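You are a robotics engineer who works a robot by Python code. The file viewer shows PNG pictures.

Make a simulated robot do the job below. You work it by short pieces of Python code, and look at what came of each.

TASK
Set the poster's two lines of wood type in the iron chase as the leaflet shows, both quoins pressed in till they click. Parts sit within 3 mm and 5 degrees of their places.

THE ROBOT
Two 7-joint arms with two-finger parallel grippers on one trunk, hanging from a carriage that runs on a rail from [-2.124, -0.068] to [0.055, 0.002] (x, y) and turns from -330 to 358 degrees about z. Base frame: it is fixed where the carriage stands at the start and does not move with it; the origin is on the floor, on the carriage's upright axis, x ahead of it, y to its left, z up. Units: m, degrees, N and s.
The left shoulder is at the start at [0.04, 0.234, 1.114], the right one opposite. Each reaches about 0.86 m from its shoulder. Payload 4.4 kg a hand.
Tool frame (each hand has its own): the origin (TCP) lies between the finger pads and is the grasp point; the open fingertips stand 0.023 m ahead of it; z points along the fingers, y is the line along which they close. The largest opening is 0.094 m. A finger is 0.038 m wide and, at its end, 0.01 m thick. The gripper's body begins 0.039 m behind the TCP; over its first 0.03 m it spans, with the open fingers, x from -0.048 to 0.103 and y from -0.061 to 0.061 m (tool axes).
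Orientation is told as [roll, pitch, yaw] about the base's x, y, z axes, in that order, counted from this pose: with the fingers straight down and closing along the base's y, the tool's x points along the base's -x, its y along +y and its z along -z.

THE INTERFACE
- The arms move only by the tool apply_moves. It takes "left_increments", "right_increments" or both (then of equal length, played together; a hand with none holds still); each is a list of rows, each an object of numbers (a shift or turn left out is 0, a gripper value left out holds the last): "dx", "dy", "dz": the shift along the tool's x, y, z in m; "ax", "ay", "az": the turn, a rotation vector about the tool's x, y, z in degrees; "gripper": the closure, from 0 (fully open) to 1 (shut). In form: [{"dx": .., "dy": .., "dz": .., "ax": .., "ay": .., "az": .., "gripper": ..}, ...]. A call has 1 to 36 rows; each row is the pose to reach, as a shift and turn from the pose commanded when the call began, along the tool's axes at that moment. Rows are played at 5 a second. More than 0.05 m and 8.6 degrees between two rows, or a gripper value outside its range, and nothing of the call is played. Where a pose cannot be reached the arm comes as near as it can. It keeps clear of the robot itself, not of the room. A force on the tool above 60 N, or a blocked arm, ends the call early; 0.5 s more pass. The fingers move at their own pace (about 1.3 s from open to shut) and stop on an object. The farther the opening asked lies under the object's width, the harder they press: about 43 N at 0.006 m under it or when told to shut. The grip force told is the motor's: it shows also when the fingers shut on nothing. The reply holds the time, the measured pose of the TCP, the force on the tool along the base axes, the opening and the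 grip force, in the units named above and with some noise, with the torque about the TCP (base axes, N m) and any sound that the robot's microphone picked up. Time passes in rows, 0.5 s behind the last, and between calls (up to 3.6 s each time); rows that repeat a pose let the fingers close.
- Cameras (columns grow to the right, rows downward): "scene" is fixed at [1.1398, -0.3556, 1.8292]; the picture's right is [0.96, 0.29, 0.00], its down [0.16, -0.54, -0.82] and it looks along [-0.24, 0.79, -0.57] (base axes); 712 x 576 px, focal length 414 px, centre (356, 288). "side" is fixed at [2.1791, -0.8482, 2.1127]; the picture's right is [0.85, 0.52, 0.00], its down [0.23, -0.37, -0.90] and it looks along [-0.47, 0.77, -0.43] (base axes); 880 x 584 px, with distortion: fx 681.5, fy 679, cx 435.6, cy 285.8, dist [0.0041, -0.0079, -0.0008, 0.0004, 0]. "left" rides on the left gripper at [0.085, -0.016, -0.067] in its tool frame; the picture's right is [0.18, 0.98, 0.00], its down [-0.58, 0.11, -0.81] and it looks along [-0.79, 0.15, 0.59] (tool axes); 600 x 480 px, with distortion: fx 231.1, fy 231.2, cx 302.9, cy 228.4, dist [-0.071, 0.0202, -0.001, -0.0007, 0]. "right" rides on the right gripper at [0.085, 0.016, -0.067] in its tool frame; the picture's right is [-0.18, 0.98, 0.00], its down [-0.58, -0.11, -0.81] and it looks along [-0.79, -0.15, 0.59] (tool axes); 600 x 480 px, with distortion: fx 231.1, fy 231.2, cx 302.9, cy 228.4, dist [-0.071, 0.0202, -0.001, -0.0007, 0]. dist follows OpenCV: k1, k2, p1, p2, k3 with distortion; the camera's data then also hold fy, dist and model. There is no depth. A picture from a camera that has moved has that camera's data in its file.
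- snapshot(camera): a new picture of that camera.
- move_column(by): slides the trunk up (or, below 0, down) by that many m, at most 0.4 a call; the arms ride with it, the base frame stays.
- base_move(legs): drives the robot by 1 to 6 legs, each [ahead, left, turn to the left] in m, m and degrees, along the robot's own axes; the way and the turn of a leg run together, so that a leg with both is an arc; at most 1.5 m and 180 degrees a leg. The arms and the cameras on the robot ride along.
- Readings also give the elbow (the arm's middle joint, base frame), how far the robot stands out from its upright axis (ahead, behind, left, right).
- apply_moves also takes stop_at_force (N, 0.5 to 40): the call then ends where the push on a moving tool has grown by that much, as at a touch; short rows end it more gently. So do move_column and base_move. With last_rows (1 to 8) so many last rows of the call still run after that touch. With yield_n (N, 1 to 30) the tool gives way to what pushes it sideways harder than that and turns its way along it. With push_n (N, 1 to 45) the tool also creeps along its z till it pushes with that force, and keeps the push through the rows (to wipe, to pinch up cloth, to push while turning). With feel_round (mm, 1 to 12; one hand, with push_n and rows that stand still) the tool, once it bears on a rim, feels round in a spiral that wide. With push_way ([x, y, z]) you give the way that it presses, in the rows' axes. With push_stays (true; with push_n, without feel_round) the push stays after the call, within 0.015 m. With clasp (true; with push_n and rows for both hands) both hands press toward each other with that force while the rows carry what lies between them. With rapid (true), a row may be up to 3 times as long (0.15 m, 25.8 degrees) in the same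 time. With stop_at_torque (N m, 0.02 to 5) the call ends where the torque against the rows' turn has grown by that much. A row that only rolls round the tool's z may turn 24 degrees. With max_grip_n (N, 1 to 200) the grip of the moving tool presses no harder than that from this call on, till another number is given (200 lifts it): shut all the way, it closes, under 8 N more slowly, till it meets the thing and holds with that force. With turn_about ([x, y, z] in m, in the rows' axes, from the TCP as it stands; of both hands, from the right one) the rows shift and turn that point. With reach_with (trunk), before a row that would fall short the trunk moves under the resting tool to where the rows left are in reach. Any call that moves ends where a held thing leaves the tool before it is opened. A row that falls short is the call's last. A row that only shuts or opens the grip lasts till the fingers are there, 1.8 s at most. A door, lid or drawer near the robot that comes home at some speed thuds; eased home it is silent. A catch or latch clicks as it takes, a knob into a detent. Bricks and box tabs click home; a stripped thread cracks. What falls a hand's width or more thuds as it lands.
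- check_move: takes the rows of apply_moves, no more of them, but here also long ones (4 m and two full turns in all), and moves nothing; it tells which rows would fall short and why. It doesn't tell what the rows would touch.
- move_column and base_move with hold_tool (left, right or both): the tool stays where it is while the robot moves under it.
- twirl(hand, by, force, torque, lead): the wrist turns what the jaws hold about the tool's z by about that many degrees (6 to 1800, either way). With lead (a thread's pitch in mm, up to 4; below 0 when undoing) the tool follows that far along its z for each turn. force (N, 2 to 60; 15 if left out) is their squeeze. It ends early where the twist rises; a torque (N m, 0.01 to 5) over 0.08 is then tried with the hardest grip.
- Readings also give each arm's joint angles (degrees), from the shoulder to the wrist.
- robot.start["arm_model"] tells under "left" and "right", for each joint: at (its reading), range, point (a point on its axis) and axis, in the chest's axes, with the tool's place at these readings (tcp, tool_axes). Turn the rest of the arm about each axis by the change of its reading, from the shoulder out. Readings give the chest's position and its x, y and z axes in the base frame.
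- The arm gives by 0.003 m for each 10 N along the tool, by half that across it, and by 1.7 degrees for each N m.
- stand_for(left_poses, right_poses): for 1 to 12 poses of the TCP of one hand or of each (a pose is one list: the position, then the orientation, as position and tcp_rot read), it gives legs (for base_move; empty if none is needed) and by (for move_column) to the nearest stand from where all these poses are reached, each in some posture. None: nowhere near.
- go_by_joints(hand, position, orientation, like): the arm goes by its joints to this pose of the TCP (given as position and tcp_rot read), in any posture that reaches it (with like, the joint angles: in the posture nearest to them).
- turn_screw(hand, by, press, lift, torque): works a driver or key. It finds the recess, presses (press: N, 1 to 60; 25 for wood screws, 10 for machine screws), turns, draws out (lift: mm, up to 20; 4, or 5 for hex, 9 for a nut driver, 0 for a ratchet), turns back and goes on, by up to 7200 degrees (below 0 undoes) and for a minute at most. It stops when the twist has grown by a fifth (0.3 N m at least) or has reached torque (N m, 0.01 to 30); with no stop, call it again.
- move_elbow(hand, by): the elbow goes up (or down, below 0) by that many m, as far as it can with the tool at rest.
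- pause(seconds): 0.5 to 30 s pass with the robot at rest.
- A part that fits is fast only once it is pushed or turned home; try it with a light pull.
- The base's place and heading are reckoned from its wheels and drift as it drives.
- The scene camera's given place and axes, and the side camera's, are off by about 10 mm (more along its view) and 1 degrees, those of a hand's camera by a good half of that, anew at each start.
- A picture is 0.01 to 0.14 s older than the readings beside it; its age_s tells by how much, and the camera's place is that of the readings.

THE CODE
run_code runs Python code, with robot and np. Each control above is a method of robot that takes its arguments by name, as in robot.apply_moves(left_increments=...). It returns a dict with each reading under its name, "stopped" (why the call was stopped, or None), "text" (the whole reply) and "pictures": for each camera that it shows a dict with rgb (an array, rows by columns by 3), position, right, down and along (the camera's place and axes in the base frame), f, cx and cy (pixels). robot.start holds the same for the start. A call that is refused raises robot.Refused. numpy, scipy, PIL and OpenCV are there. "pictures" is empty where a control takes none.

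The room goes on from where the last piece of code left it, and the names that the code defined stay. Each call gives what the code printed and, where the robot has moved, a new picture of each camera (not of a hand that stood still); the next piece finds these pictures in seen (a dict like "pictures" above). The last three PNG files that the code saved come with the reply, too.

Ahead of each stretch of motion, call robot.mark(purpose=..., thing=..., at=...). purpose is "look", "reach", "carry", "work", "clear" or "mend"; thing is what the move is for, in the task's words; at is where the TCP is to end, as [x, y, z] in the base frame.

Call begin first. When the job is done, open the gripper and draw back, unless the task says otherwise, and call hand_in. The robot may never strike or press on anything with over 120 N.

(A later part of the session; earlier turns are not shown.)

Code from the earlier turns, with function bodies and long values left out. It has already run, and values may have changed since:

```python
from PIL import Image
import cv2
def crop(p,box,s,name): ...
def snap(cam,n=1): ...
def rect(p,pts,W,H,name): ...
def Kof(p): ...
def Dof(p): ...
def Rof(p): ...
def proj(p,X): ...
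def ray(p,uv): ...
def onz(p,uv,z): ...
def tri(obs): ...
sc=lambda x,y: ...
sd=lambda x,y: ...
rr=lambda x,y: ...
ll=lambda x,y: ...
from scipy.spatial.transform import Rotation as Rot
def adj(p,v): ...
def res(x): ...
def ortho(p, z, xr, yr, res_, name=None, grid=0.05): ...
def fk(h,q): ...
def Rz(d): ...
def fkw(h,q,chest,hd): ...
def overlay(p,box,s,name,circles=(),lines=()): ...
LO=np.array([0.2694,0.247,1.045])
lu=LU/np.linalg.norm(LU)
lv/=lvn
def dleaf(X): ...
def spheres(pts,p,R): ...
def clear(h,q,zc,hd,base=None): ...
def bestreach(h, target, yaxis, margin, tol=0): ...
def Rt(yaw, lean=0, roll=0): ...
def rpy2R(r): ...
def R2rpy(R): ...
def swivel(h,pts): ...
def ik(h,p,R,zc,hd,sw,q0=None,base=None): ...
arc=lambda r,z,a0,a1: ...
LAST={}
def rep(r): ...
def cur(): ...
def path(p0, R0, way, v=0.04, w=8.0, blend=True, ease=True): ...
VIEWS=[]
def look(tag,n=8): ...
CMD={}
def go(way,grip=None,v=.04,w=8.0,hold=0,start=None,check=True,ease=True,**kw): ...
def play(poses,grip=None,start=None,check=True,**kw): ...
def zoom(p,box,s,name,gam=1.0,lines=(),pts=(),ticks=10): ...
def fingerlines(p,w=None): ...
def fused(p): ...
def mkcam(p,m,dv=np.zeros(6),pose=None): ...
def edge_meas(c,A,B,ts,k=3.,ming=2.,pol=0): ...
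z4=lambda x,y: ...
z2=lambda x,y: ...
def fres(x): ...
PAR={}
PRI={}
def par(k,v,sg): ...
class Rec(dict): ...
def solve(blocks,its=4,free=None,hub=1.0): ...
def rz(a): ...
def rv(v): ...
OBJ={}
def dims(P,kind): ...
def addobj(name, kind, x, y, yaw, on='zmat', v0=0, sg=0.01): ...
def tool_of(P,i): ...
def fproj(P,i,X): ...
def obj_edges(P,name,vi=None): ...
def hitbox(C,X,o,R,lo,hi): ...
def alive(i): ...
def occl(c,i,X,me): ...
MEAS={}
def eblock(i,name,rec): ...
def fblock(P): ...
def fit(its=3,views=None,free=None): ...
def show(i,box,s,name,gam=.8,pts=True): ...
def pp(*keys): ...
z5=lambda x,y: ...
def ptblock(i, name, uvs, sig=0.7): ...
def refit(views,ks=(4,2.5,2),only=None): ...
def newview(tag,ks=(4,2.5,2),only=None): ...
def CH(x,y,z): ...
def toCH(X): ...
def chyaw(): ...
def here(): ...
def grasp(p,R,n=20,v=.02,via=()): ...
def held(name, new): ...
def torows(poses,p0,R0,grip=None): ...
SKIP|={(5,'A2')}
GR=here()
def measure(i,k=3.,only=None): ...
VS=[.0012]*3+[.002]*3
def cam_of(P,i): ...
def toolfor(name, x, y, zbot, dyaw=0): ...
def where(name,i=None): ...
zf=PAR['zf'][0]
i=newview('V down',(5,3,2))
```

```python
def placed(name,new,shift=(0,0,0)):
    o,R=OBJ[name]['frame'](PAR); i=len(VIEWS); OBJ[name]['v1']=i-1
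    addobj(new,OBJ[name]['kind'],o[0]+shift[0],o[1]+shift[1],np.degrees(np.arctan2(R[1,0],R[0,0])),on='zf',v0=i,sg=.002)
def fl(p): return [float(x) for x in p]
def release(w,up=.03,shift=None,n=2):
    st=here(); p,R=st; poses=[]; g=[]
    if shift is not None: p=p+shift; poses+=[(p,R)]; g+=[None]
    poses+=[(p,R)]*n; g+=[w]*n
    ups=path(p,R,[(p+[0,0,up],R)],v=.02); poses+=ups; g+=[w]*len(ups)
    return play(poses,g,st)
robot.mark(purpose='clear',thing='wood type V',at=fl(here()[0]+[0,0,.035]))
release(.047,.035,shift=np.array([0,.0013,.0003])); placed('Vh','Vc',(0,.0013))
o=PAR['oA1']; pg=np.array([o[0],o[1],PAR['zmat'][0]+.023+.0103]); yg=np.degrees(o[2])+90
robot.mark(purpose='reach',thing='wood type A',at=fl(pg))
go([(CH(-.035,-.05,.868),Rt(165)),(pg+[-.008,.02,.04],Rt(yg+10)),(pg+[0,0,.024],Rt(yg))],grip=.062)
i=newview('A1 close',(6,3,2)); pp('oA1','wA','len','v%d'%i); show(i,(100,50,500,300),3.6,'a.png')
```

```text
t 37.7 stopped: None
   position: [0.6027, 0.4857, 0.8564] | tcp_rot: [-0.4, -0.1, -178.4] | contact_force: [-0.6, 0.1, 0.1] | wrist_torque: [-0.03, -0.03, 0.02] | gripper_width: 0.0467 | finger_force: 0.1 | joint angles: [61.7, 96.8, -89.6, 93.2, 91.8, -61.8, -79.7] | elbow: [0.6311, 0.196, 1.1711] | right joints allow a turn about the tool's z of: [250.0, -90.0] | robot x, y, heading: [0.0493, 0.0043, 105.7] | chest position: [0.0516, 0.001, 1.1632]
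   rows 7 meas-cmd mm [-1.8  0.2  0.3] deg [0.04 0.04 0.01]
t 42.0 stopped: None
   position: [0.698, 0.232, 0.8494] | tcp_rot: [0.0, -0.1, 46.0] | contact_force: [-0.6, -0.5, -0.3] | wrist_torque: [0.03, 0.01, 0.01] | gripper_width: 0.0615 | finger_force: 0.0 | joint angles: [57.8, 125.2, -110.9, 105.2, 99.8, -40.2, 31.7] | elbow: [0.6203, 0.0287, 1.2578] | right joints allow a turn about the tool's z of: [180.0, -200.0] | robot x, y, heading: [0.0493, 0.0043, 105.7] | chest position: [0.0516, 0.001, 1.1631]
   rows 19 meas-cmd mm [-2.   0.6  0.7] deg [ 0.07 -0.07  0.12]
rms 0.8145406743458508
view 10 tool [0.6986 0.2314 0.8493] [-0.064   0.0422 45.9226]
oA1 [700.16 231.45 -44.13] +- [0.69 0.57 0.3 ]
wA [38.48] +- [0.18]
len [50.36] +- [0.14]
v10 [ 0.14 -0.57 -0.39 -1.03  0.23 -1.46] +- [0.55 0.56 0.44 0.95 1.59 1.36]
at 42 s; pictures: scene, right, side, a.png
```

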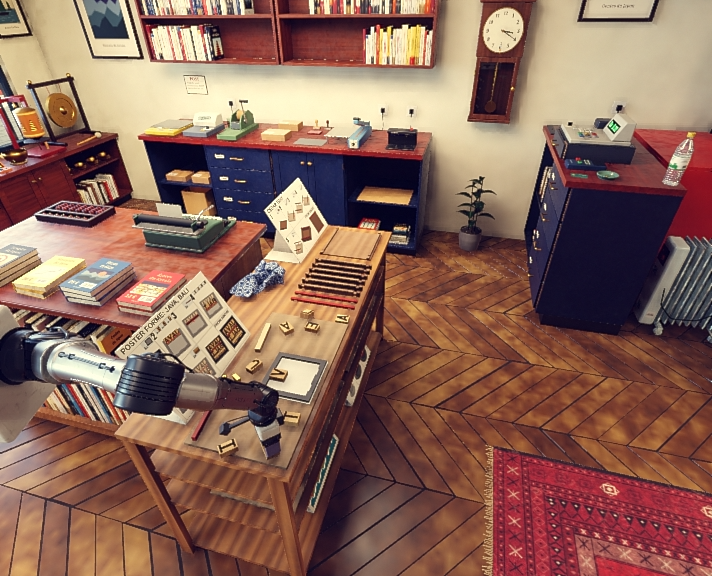

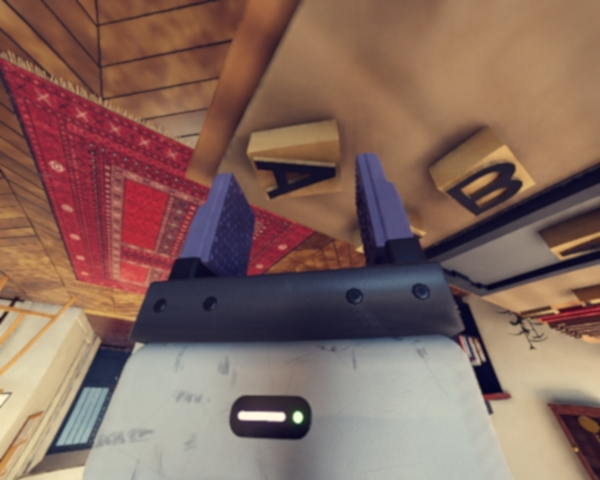

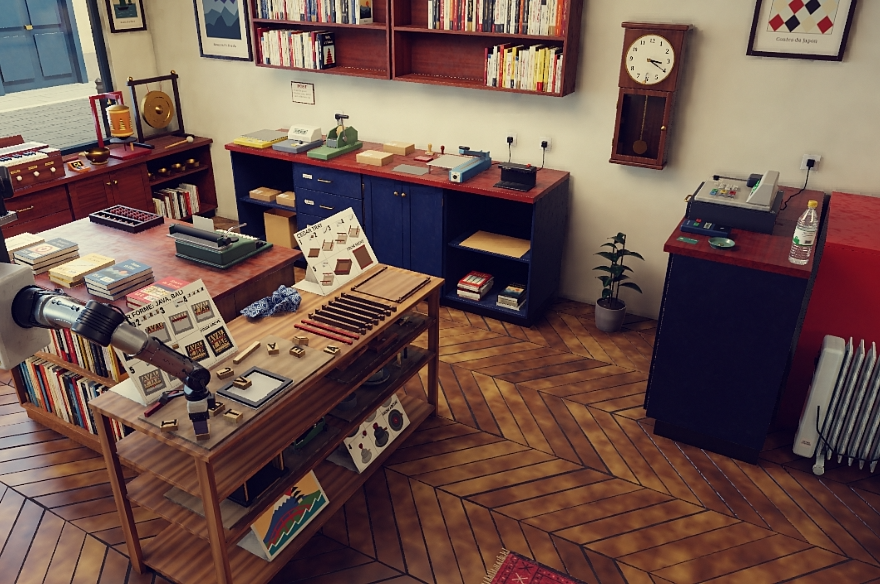

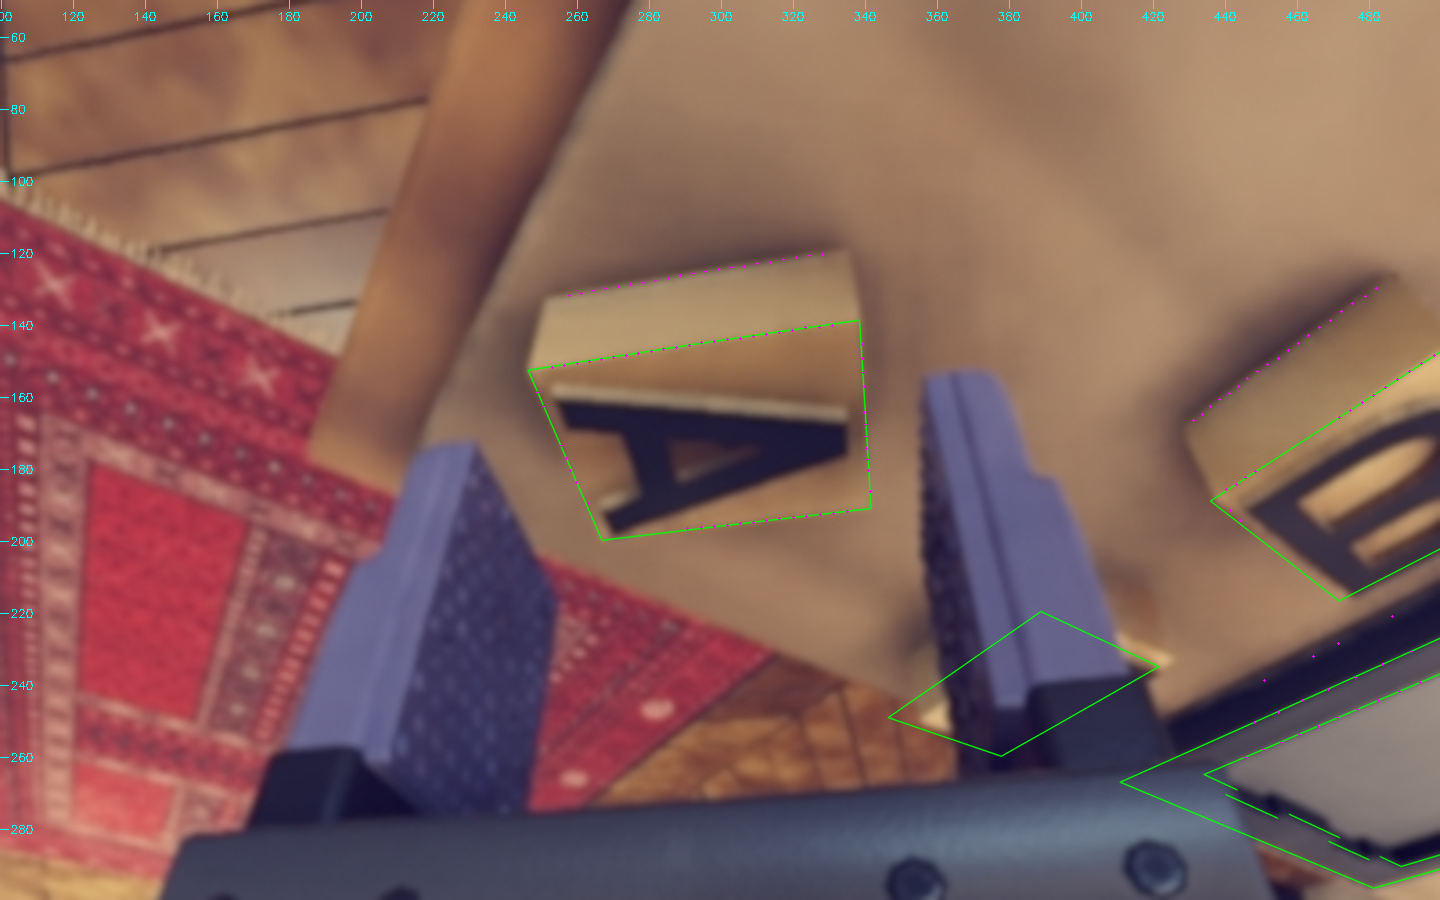

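```python
def gpose(name,tip,back=0,lean=0,dy=90):
    o=PAR['o'+name]; yw=np.degrees(o[2])+dy; R=Rt(yw,lean); fw=Rz(yw)@[1,0,0]
    return np.array([o[0],o[1],PAR['zmat'][0]+.023+tip])-fw*back,R
def take(name,new,p,R,wr,via=()):
    global GR
    grasp(p,R,200,via=via); assert wr[0]<LAST['right_gripper_width']<wr[1]
    GR=CMD['pose']; held(name,new)
pg,Rg=gpose('A1',.0102,.003)
take('A1','A1h',pg,Rg,(.046,.052))
pt,Rr=toolfor('A1h',-.0435,-.0525,zf+.027)
robot.mark(purpose='carry',thing='wood type A',at=fl(pt-[0,0,.027]))
go([(pg+[0,.002,.027],Rg),(pg+[-.008,.02,.034],Rt(52)),(pt+[.003,-.01,.004],Rr),(pt,Rr)],v=.025,w=6)
i=newview('A1 over slot',(6,3,2)); where('A1h'); where('Vc'); pp('gA1h','chase','cin','v%d'%i); show(i,(0,0,600,300),2.6,'a.png')
```

```text
t 44.1 stopped: None
   position: [0.6982, 0.2305, 0.8252] | tcp_rot: [-0.1, 0.0, 45.9] | contact_force: [0.3, -0.7, -0.1] | mean force: [0.17, 0.14, -0.03] | wrist_torque: [-0.01, -0.03, 0.01] | gripper_width: 0.0489 | finger_force: 42.6 | joint angles: [58.5, 122.6, -114.6, 103.7, 99.0, -36.9, 32.5] | elbow: [0.6299, 0.0416, 1.2474] | right joints allow a turn about the tool's z of: [180.0, -200.0] | robot x, y, heading: [0.0493, 0.0043, 105.7] | chest position: [0.0515, 0.001, 1.1631]
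   rows 5 meas-cmd mm [0.1 1.2 0.6] deg [-0.07 -0.07  0.03]
t 47.1 stopped: None
   position: [0.6069, 0.444, 0.8532] | tcp_rot: [0.1, 0.1, 92.0] | contact_force: [-0.4, -0.8, -1.3] | wrist_torque: [0.01, -0.01, -0.02] | gripper_width: 0.0489 | finger_force: 42.7 | joint angles: [57.7, 101.8, -90.0, 98.8, 92.0, -57.9, 10.2] | elbow: [0.6389, 0.1668, 1.1881] | right joints allow a turn about the tool's z of: [160.0, -180.0] | robot x, y, heading: [0.0493, 0.0043, 105.7] | chest position: [0.0514, 0.0012, 1.1631]
   rows 13 meas-cmd mm [-0.3  0.5 -1.3] deg [-0.1   0.1   0.06]
rms 0.8588411073667239
view 11 tool [0.6071 0.4431 0.8528] [ 0.1491  0.1082 92.0621]
A1h in chase mm [-43.87 -54.25] bottom over floor 25.3 rpy [-0.26  0.12  0.53]
Vc in chase mm [-44.68 -13.34] bottom over floor 0.0 rpy [ 0.    0.   -0.24]
gA1h [ 1.03 -0.02  0.01  0.52  2.64 -7.04] +- [ 0.55  2.    0.56  5.86  6.   12.04]
chase [649.03 500.71   1.93] +- [0.6  0.61 0.17]
cin [140.94 145.14] +- [0.42 0.4 ]
v11 [-0.47 -0.76 -0.56  0.76  0.78  0.7 ] +- [0.51 0.52 0.41 1.34 1.23 1.14]
at 47 s; pictures: scene, right, side, a.png
```

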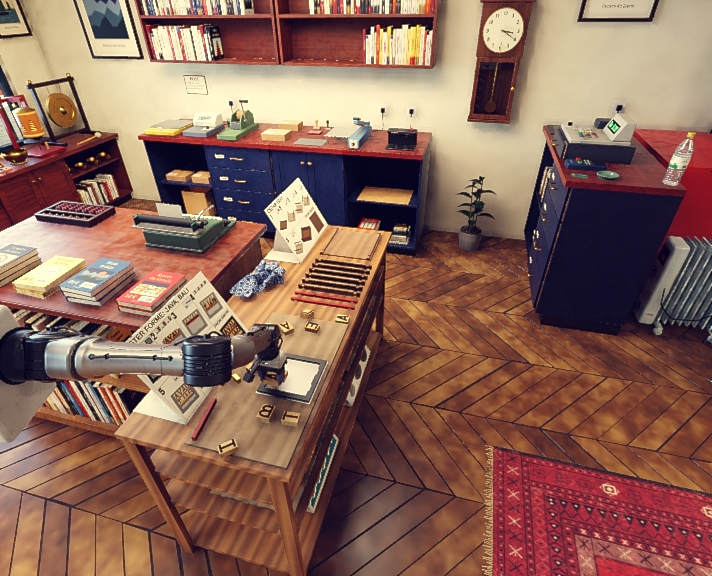

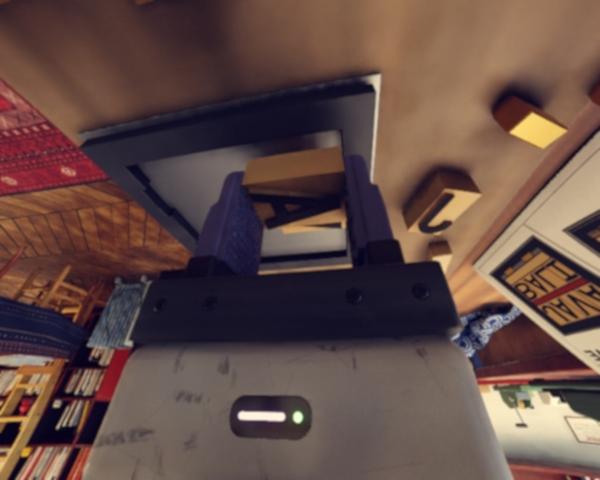

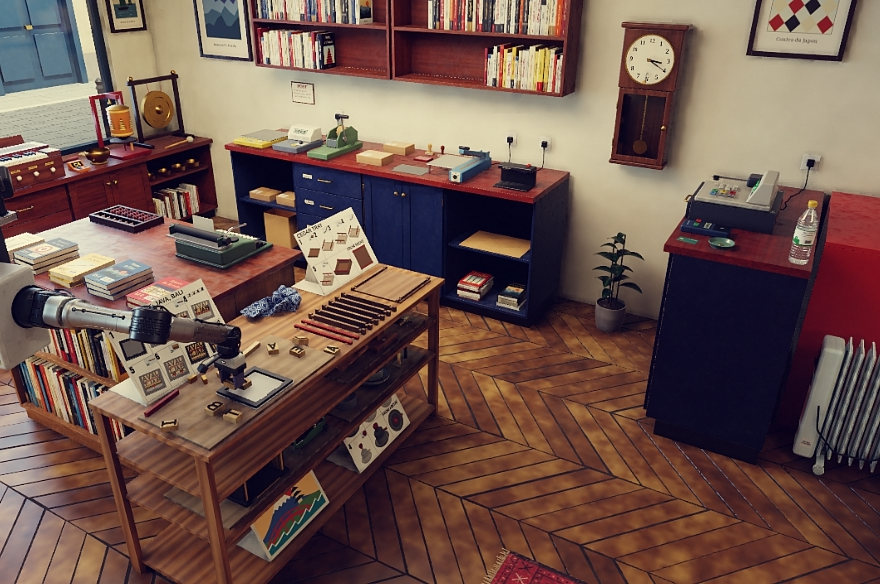

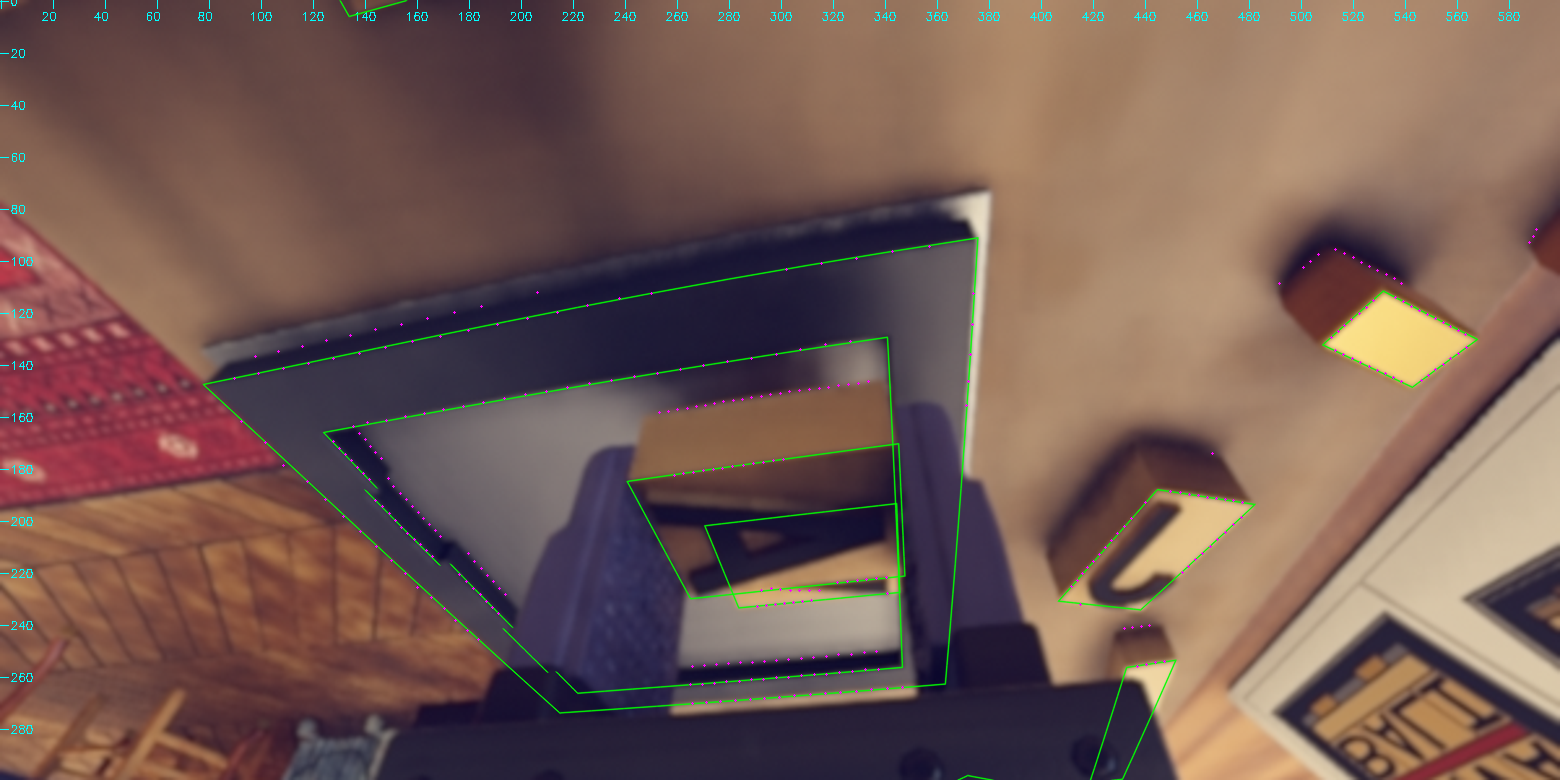

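```python
def leafview(i,name,u=(.29,.425),v=(.15,.305),res_=.00012):
    c=cam_of(PAR,i); U,V=np.meshgrid(np.arange(*u,res_),np.arange(*v,res_)); X=LO+U.reshape(-1,1)*lu+V.reshape(-1,1)*lv
    uv=proj(c,X).astype(np.float32); o=cv2.remap(c['rgb'].astype(np.float32),uv[:,0].reshape(U.shape),uv[:,1].reshape(U.shape),cv2.INTER_CUBIC)
    Image.fromarray((255*(np.clip(o,0,255)/255)**.75).astype(np.uint8)).save(name)
leafview(11,'b.png')
def held(name,new):
    o,R=OBJ[name]['frame'](PAR); t,Rt_=GR; i=len(VIEWS); OBJ[name]['v1']=i-1
    o0=Rt_.T@(o-t); Rr=Rt_.T@R; j=np.argmax(abs(Rr[1])); ax=Rr[:,j]*np.sign(Rr[1,j]); A=rv(np.cross(ax,[0,1,0])); Rr=A@Rr; o0[1]=0
    par('g'+new,np.zeros(6),[.001,.0003,.0008,.003,.006,.003])
    def fr(P,vi=None):
        t,R=tool_of(P,len(VIEWS)-1 if vi is None else vi); g=P['g'+new]; return t+R@(o0+g[:3]),R@rv(g[3:])@Rr
    OBJ[new]=dict(kind=OBJ[name]['kind'],v0=i,v1=9999,frame=fr,rel=lambda:(o0+PAR['g'+new][:3],rv(PAR['g'+new][3:])@Rr))
PRI['gA1h']=(np.zeros(6),np.array([.001,.0003,.0008,.003,.006,.003])); fit(2); where('A1h'); zf=PAR['zf'][0]
go([toolfor('A1h',-.0441,-.0527,zf+.021),toolfor('A1h',-.0443,-.0524,zf+.012),toolfor('A1h',-.0446,-.0524,zf-.001)],v=.004,start=here(),stop_at_force=3)
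i=newview('A1 down',(5,3,2)); where('A1h'); where('Vc'); show(i,(0,0,600,300),2.6,'a.png')
```

```text
A1h in chase mm [-43.88 -54.1 ] bottom over floor 25.13 rpy [-0.25  0.12  0.17]
t 49.1 stopped: None
   position: [0.6063, 0.4454, 0.8286] | tcp_rot: [0.1, 0.1, 91.9] | contact_force: [0.0, 0.1, 0.0] | wrist_torque: [-0.01, -0.04, 0.0] | gripper_width: 0.0489 | finger_force: 43.3 | joint angles: [56.1, 99.5, -91.9, 96.8, 91.7, -54.4, 10.6] | elbow: [0.6339, 0.1807, 1.18] | right joints allow a turn about the tool's z of: [160.0, -180.0] | robot x, y, heading: [0.0493, 0.0043, 105.7] | chest position: [0.0515, 0.001, 1.1631]
   rows 9 meas-cmd mm [-0.   0.7  1.9] deg [-0.24  0.07  0.01]
rms 0.8650723751061953
view 12 tool [0.6064 0.4451 0.8281] [ 0.1065  0.103  91.9488]
A1h in chase mm [-44.5 -52.1] bottom over floor 0.39 rpy [-0.26  0.07  0.08]
Vc in chase mm [-44.54 -13.25] bottom over floor 0.0 rpy [ 0.    0.   -0.45]
at 49 s; pictures: scene, right, side, b.png, a.png
```

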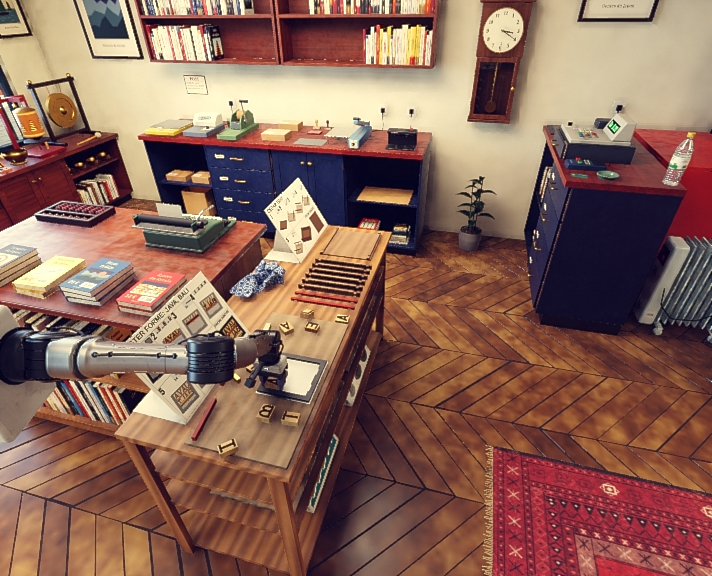

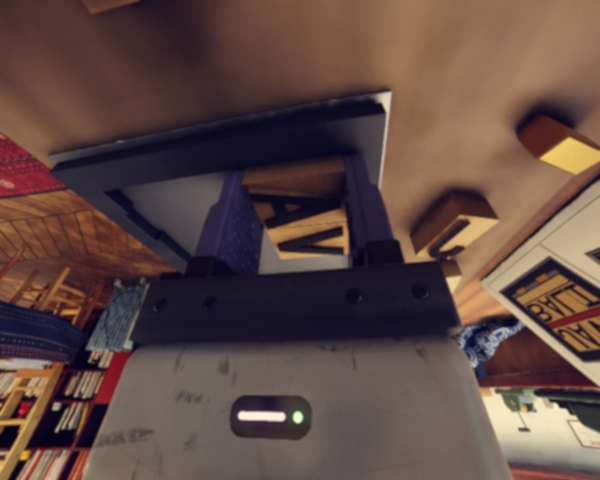

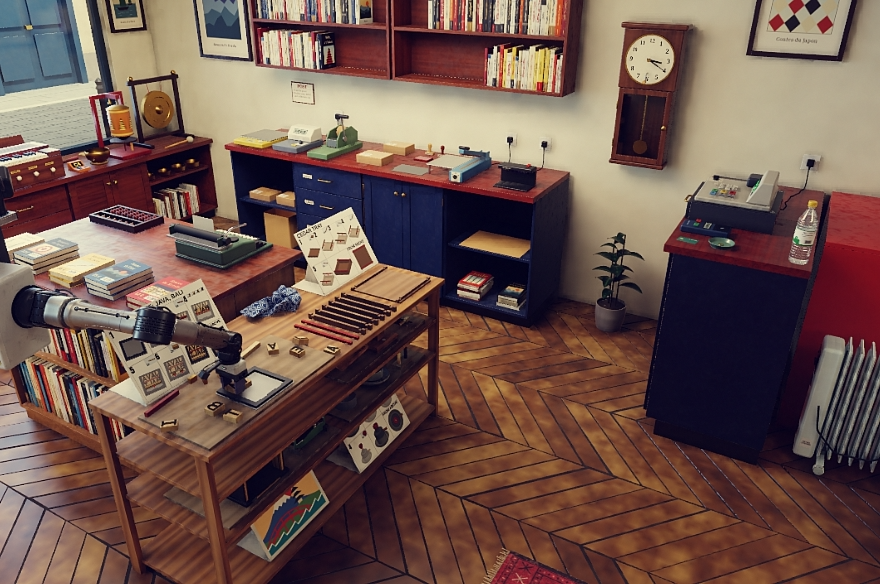

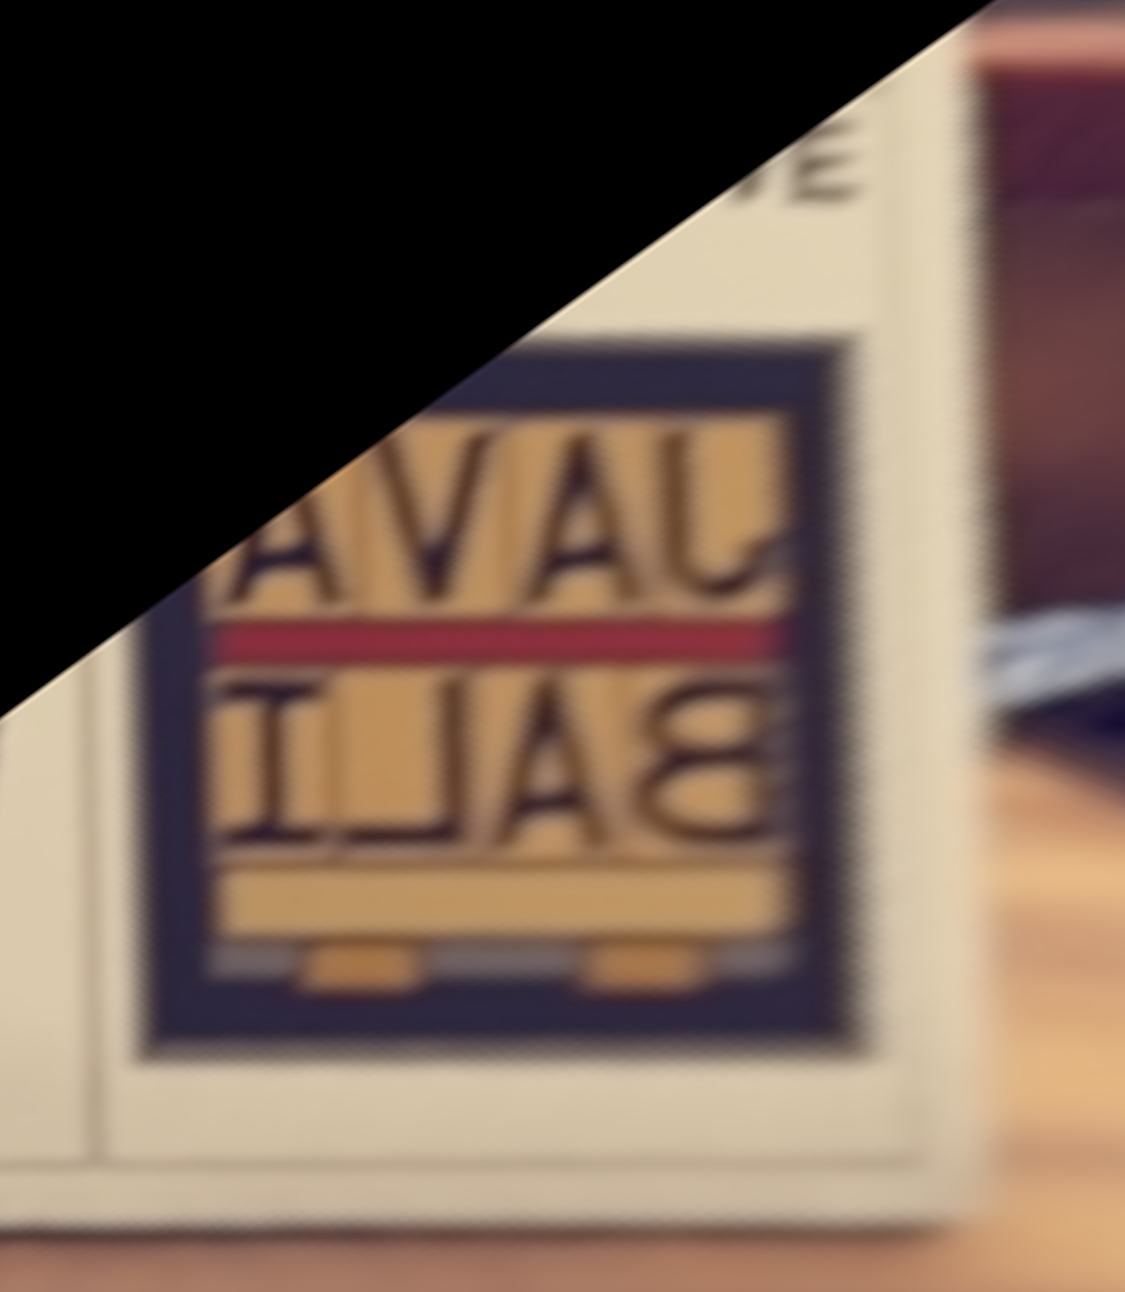

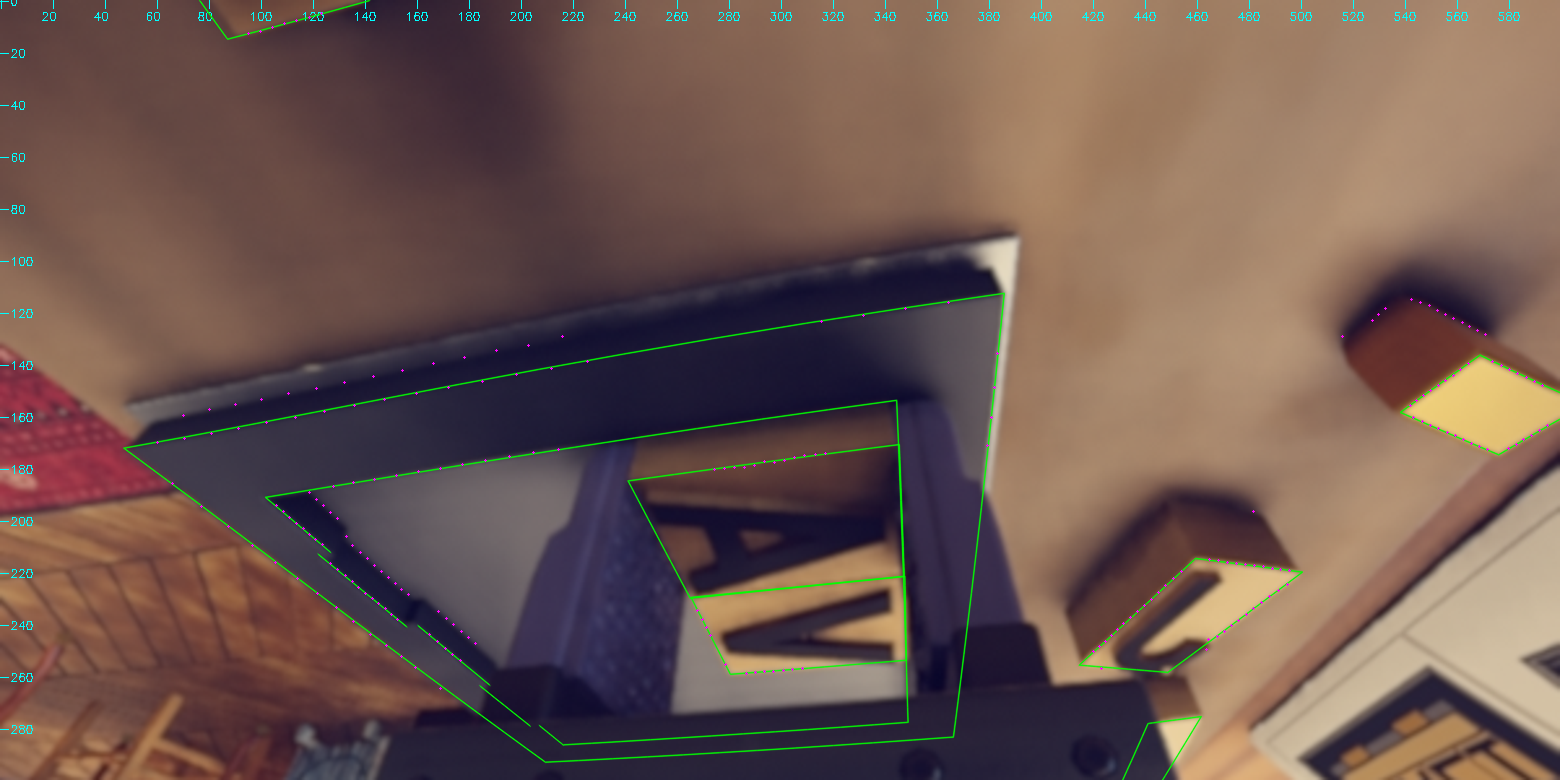

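```python
robot.mark(purpose='clear',thing='wood type A',at=fl(here()[0]+[0,0,.03]))
def leave(w,way,w2,shift=None,up=.024,n=2,v=.04,wv=8.0):
    # open, rise clear and flow on along the way
    st=here(); p,R=st; poses=[]; g=[]
    if shift is not None: p=p+shift; poses+=[(p,R)]; g+=[None]
    poses+=[(p,R)]*n; g+=[w]*n
    poses+=[(p+[0,0,up*.3],R),(p+[0,0,up],R)]; g+=[w]*2
    rest=path(p+[0,0,up],R,way,v=v,w=wv); poses+=rest; g+=[w]+[w2]*(len(rest)-1)
    return play(poses,g,st)
pg,Rg=gpose('A2',.0102,0)
robot.mark(purpose='reach',thing='wood type A',at=fl(pg))
leave(.058,[(here()[0]+[-.005,.02,.036],Rt(104)),(pg+[0,0,.028],Rg)],.064,shift=np.array([0,-.001,-.0002])); placed('A1h','A1c',(0,-.001))
i=newview('A2 close',(8,4,2)); pp('oA2','wA','len','v%d'%i); show(i,(0,0,600,300),2.6,'a.png')
```

```text
t 54.7 stopped: None
   position: [0.5324, 0.7172, 0.8537] | tcp_rot: [-0.1, 0.2, -124.9] | contact_force: [-0.2, -0.6, -0.2] | wrist_torque: [-0.01, 0.01, 0.03] | gripper_width: 0.0638 | finger_force: 0.0 | joint angles: [70.0, 55.3, -79.2, 37.3, 87.7, -77.3, -148.0] | elbow: [0.4853, 0.4, 1.0883] | right joints allow a turn about the tool's z of: [320.0, -20.0] | robot x, y, heading: [0.0493, 0.0043, 105.7] | chest position: [0.0516, 0.0009, 1.163]
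   rows 25 meas-cmd mm [2.5 2.3 1. ] deg [ 0.22 -0.03  0.02]
rms 0.8709445275074184
view 13 tool [0.5326 0.7169 0.854 ] [  -0.1327    0.2611 -125.005 ]
oA2 [528.02 713.4  142.11] +- [0.83 0.78 0.36]
wA [38.55] +- [0.14]
len [50.45] +- [0.11]
v13 [ 0.16 -0.39  0.57  0.24 -0.31 -0.82] +- [0.78 0.83 0.43 1.07 1.59 1.72]
at 55 s; pictures: scene, right, side, a.png
```

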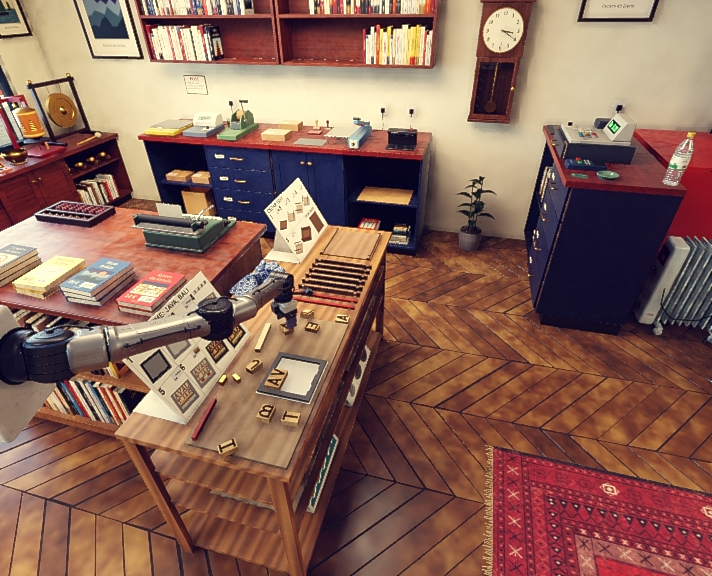

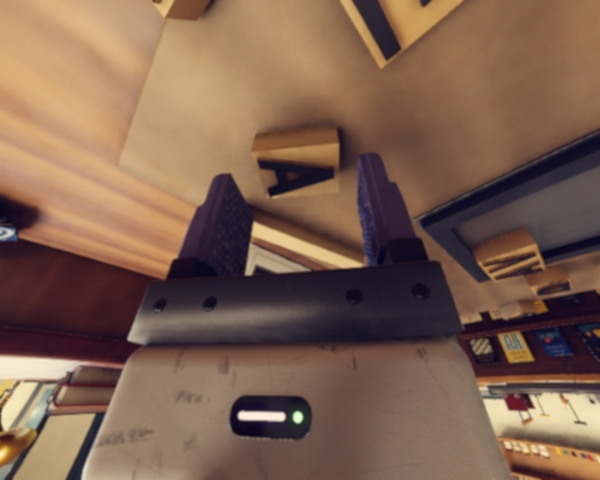

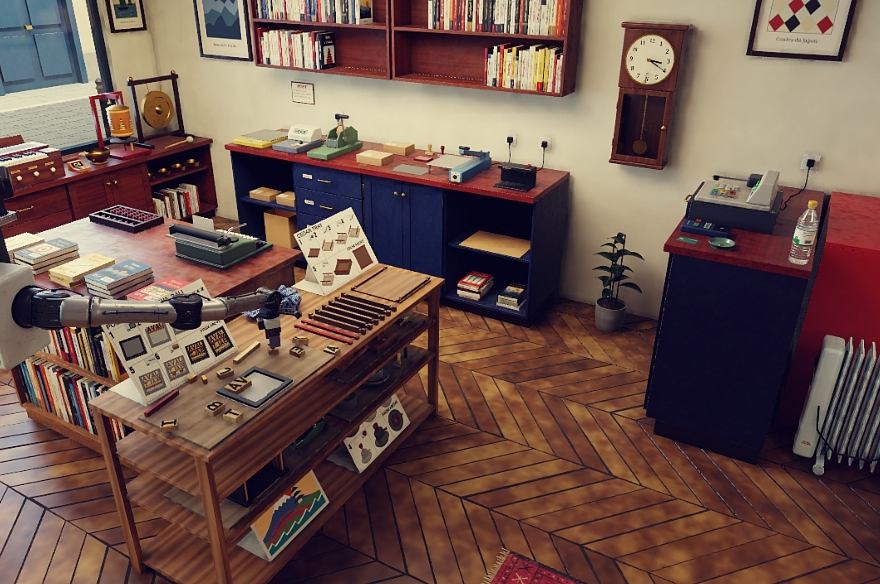

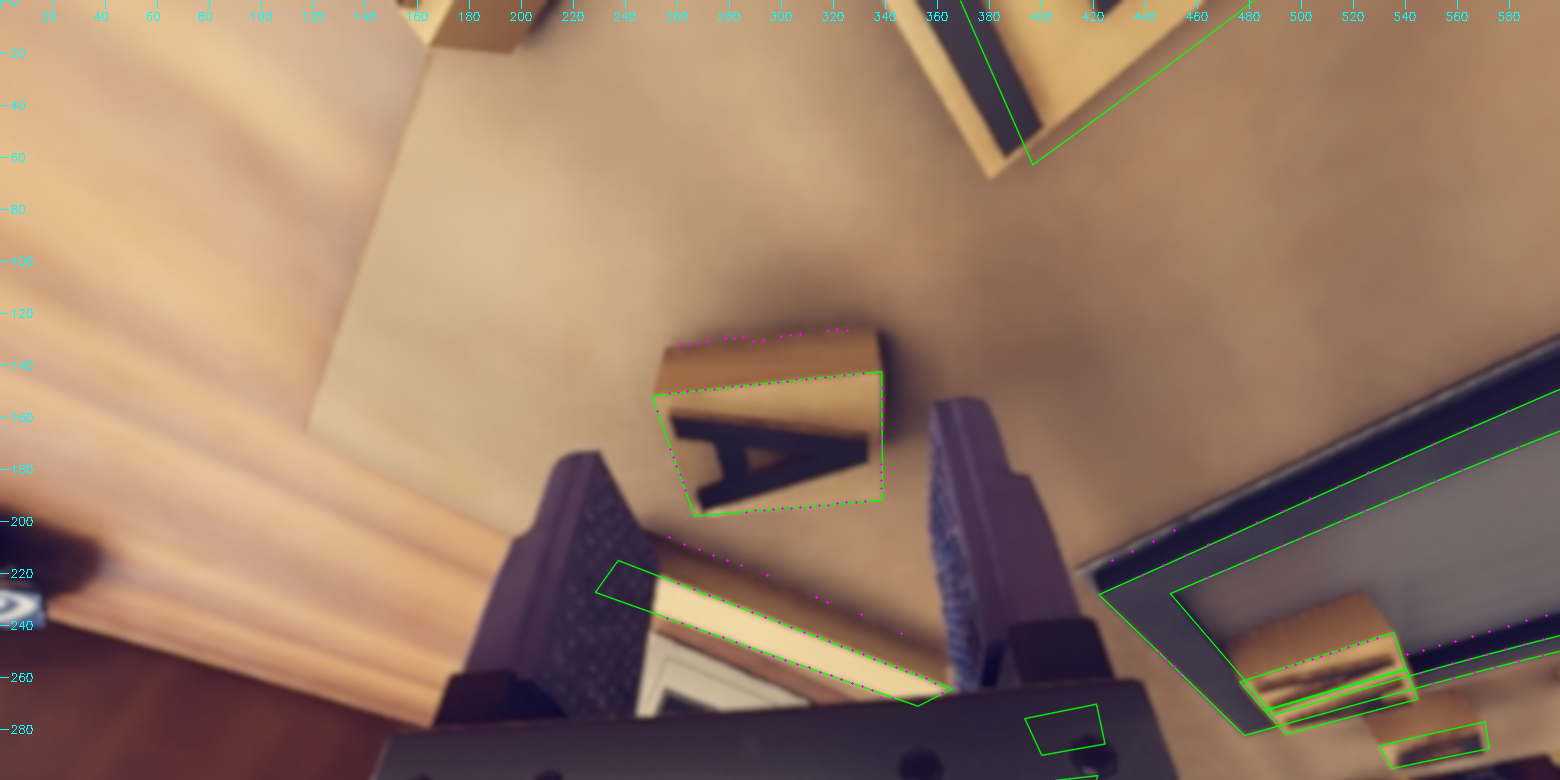

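```python
pg,Rg=gpose('A2',.0102,-.002)
best=None
for yw in range(115,165,5):
    pm=np.array([.56,.655,.872]); c=mkcam(VIEWS[-1],PAR['M'],pose=(pm,Rt(yw))); c['w']=.049
    X=np.array([[.568+dx,.824+dy,.806] for dx in (-.028,.028) for dy in (-.02,.02)]+[[.713,.832,.803]])
    print(yw,np.round(proj(c,X)).tolist(),occl(c,13,X,'A2'))
take('A2','A2h',pg,Rg,(.046,.052))
pt,Rr=toolfor('A2h',-.0438,.0285,zf+.026)
robot.mark(purpose='carry',thing='wood type A',at=fl(pt-[0,0,.026]))
go([(pg+[0,-.002,.026],Rt(229)),([.56,.655,.872],Rt(142))],v=.025,w=8)
i=newview('A2 on the way',(6,3,2)); pp('gA2h','owood','dwood','v%d'%i); show(i,(0,0,600,300),2.6,'a.png')
```

```text
115 [[285.0, 255.0], [279.0, 269.0], [237.0, 248.0], [236.0, 264.0], [136.0, 243.0]] [False False  True  True False]
120 [[274.0, 254.0], [266.0, 268.0], [225.0, 245.0], [223.0, 261.0], [117.0, 235.0]] [False False  True  True False]
125 [[263.0, 252.0], [254.0, 266.0], [213.0, 241.0], [209.0, 257.0], [98.0, 225.0]] [ True  True  True  True False]
130 [[251.0, 250.0], [241.0, 264.0], [202.0, 236.0], [196.0, 253.0], [78.0, 214.0]] [ True  True  True  True False]
135 [[240.0, 248.0], [228.0, 261.0], [190.0, 231.0], [182.0, 247.0], [55.0, 200.0]] [ True  True False  True False]
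140 [[229.0, 245.0], [215.0, 258.0], [177.0, 225.0], [167.0, 241.0], [30.0, 184.0]] [ True  True False False False]
145 [[217.0, 241.0], [201.0, 254.0], [165.0, 218.0], [152.0, 235.0], [-1.0, 164.0]] [ True  True False False False]
150 [[206.0, 236.0], [187.0, 249.0], [152.0, 210.0], [137.0, 227.0], [-39.0, 139.0]] [ True  True False False False]
155 [[194.0, 231.0], [173.0, 243.0], [140.0, 201.0], [121.0, 217.0], [-92.0, 104.0]] [ True False False False False]
160 [[182.0, 226.0], [159.0, 237.0], [126.0, 191.0], [104.0, 207.0], [-176.0, 51.0]] [False False False False False]
t 57.2 stopped: None
   position: [0.5259, 0.7115, 0.8245] | tcp_rot: [0.0, 0.3, -128.0] | contact_force: [0.0, -0.2, 0.3] | mean force: [-0.09, 0.12, -0.03] | wrist_torque: [-0.01, -0.05, 0.01] | gripper_width: 0.0487 | finger_force: 42.6 | joint angles: [66.7, 54.5, -78.5, 37.5, 87.8, -74.5, -144.2] | elbow: [0.4805, 0.3997, 1.0712] | right joints allow a turn about the tool's z of: [310.0, -20.0] | robot x, y, heading: [0.0493, 0.0043, 105.7] | chest position: [0.0515, 0.001, 1.163]
   rows 6 meas-cmd mm [-0.9 -0.3 -0. ] deg [ 0.24 -0.18 -0.11]
t 60.3 stopped: None
   position: [0.5574, 0.6537, 0.872] | tcp_rot: [-0.2, 0.3, 141.9] | contact_force: [0.1, -0.2, -1.0] | wrist_torque: [-0.02, 0.02, -0.01] | gripper_width: 0.0487 | finger_force: 42.6 | joint angles: [68.8, 70.6, -81.7, 60.9, 89.3, -76.4, -46.2] | elbow: [0.5592, 0.3386, 1.1099] | right joints allow a turn about the tool's z of: [210.0, -120.0] | robot x, y, heading: [0.0493, 0.0043, 105.7] | chest position: [0.0519, 0.0013, 1.1623]
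   rows 14 meas-cmd mm [-2.6 -1.3  0. ] deg [-0.03 -0.36 -0.1 ]
rms 0.8610551128871945
view 14 tool [0.5578 0.6534 0.8718] [ -0.1539   0.3081 141.9647]
gA2h [ 0.25 -0.   -0.09  0.43 -0.33 -0.56] +- [0.46 0.3  0.51 2.89 4.53 2.85]
owood [465.52 644.67  10.47] +- [0.74 0.79 0.24]
dwood [ 19.46 146.23  17.34] +- [0.25 1.35 0.2 ]
v14 [ 0.82 -0.09  0.01 -0.15  0.01  0.06] +- [0.85 0.68 0.83 1.89 1.95 1.9 ]
at 60 s; pictures: scene, right, side, a.png
```

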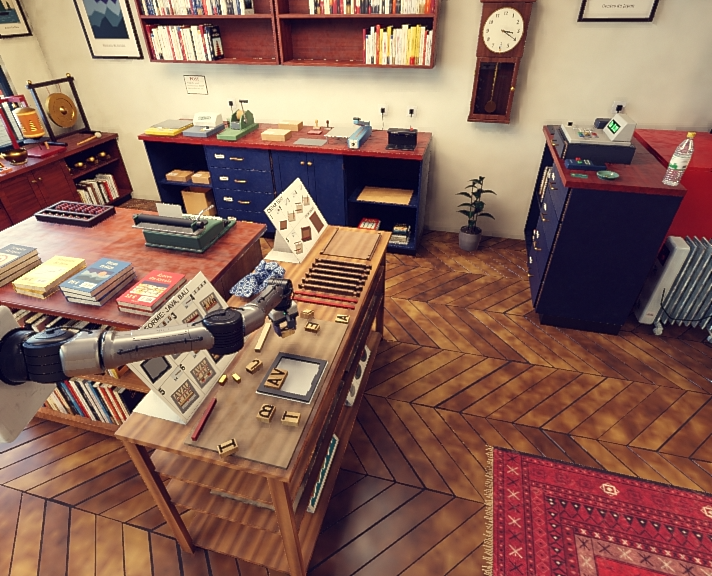

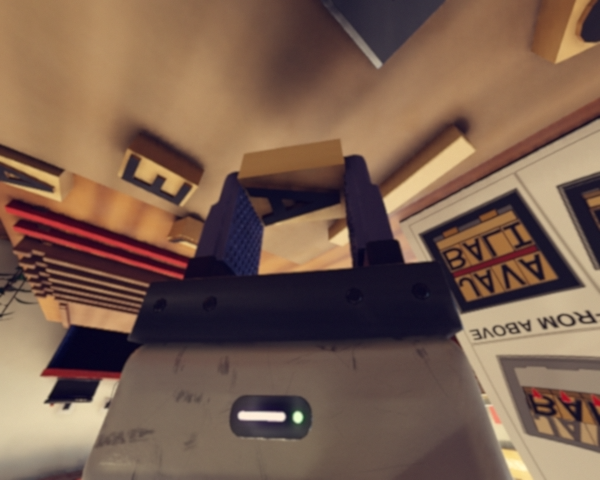

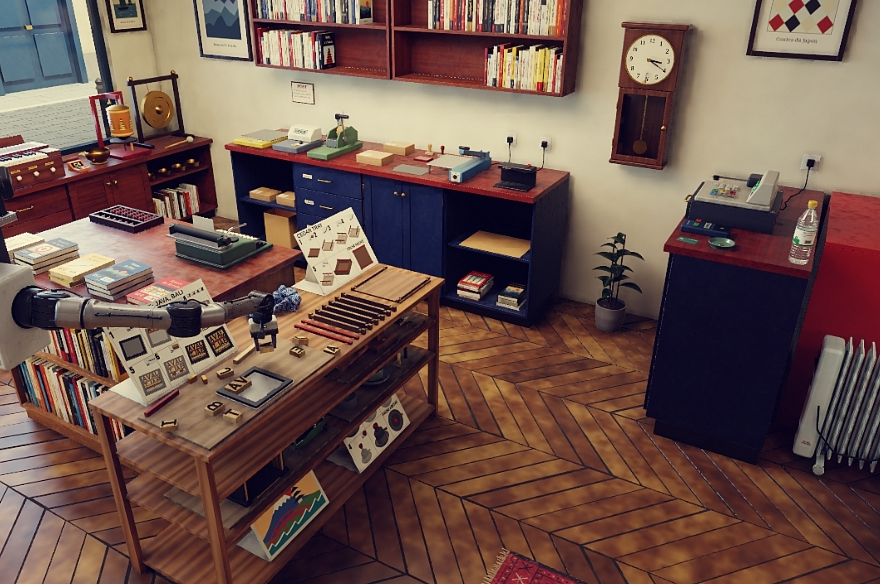

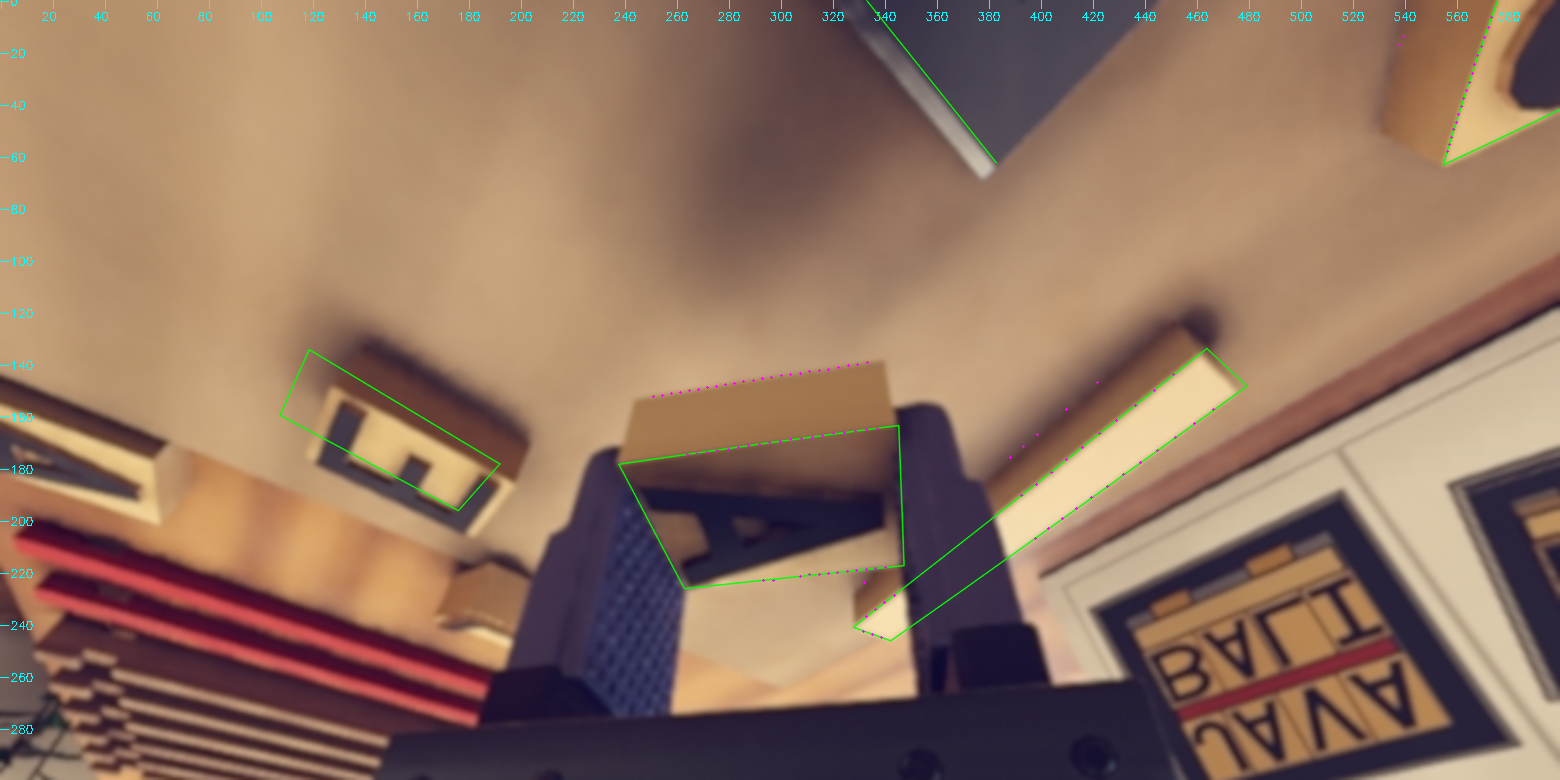

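```python
leafview(14,'b.png',u=(.19,.425),v=(.02,.305),res_=.0002)
zf=PAR['zf'][0]; pt,Rr=toolfor('A2h',-.0435,.030,zf+.022)
go([(pt+[-.004,.025,.012],Rt(96)),(pt,Rr)],v=.025,w=7,start=here())
i=newview('A2 over slot',(6,3,2)); where('A2h'); where('Vc'); where('A1c'); pp('gA2h','chase','cin','v%d'%i); show(i,(0,0,600,300),2.6,'a.png')
```

```text
t 62.8 stopped: None
   position: [0.6055, 0.5332, 0.8496] | tcp_rot: [0.3, -0.1, 91.7] | contact_force: [0.7, 0.1, -0.2] | wrist_torque: [-0.02, 0.0, -0.02] | gripper_width: 0.0487 | finger_force: 42.9 | joint angles: [58.2, 89.6, -83.4, 82.9, 93.4, -65.0, 6.5] | elbow: [0.6186, 0.2363, 1.1491] | right joints allow a turn about the tool's z of: [160.0, -170.0] | robot x, y, heading: [0.0493, 0.0043, 105.7] | chest position: [0.052, 0.0014, 1.1623]
   rows 10 meas-cmd mm [1.1 1.5 0.2] deg [ 0.11  0.28 -0.19]
rms 0.8693474930203462
view 15 tool [0.6047 0.5316 0.8493] [ 0.3474 -0.0473 91.8493]
A2h in chase mm [-43.36  29.42] bottom over floor 22.15 rpy [ 0.03  0.3  -0.  ]
Vc in chase mm [-44.56 -13.7 ] bottom over floor 0.0 rpy [ 0.    0.   -0.23]
A1c in chase mm [-44.31 -53.49] bottom over floor 0.0 rpy [0.   0.   0.02]
gA2h [ 0.53  0.   -0.3   0.88  0.25 -0.88] +- [0.42 0.3  0.49 2.82 4.   2.74]
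chase [649.05 501.12   1.9 ] +- [0.4  0.42 0.12]
cin [141.15 145.49] +- [0.31 0.29]
v15 [ 0.23 -0.96 -0.23  0.02  0.7   1.53] +- [0.43 0.44 0.33 1.16 0.99 1.  ]
at 63 s; pictures: scene, right, side, b.png, a.png
```

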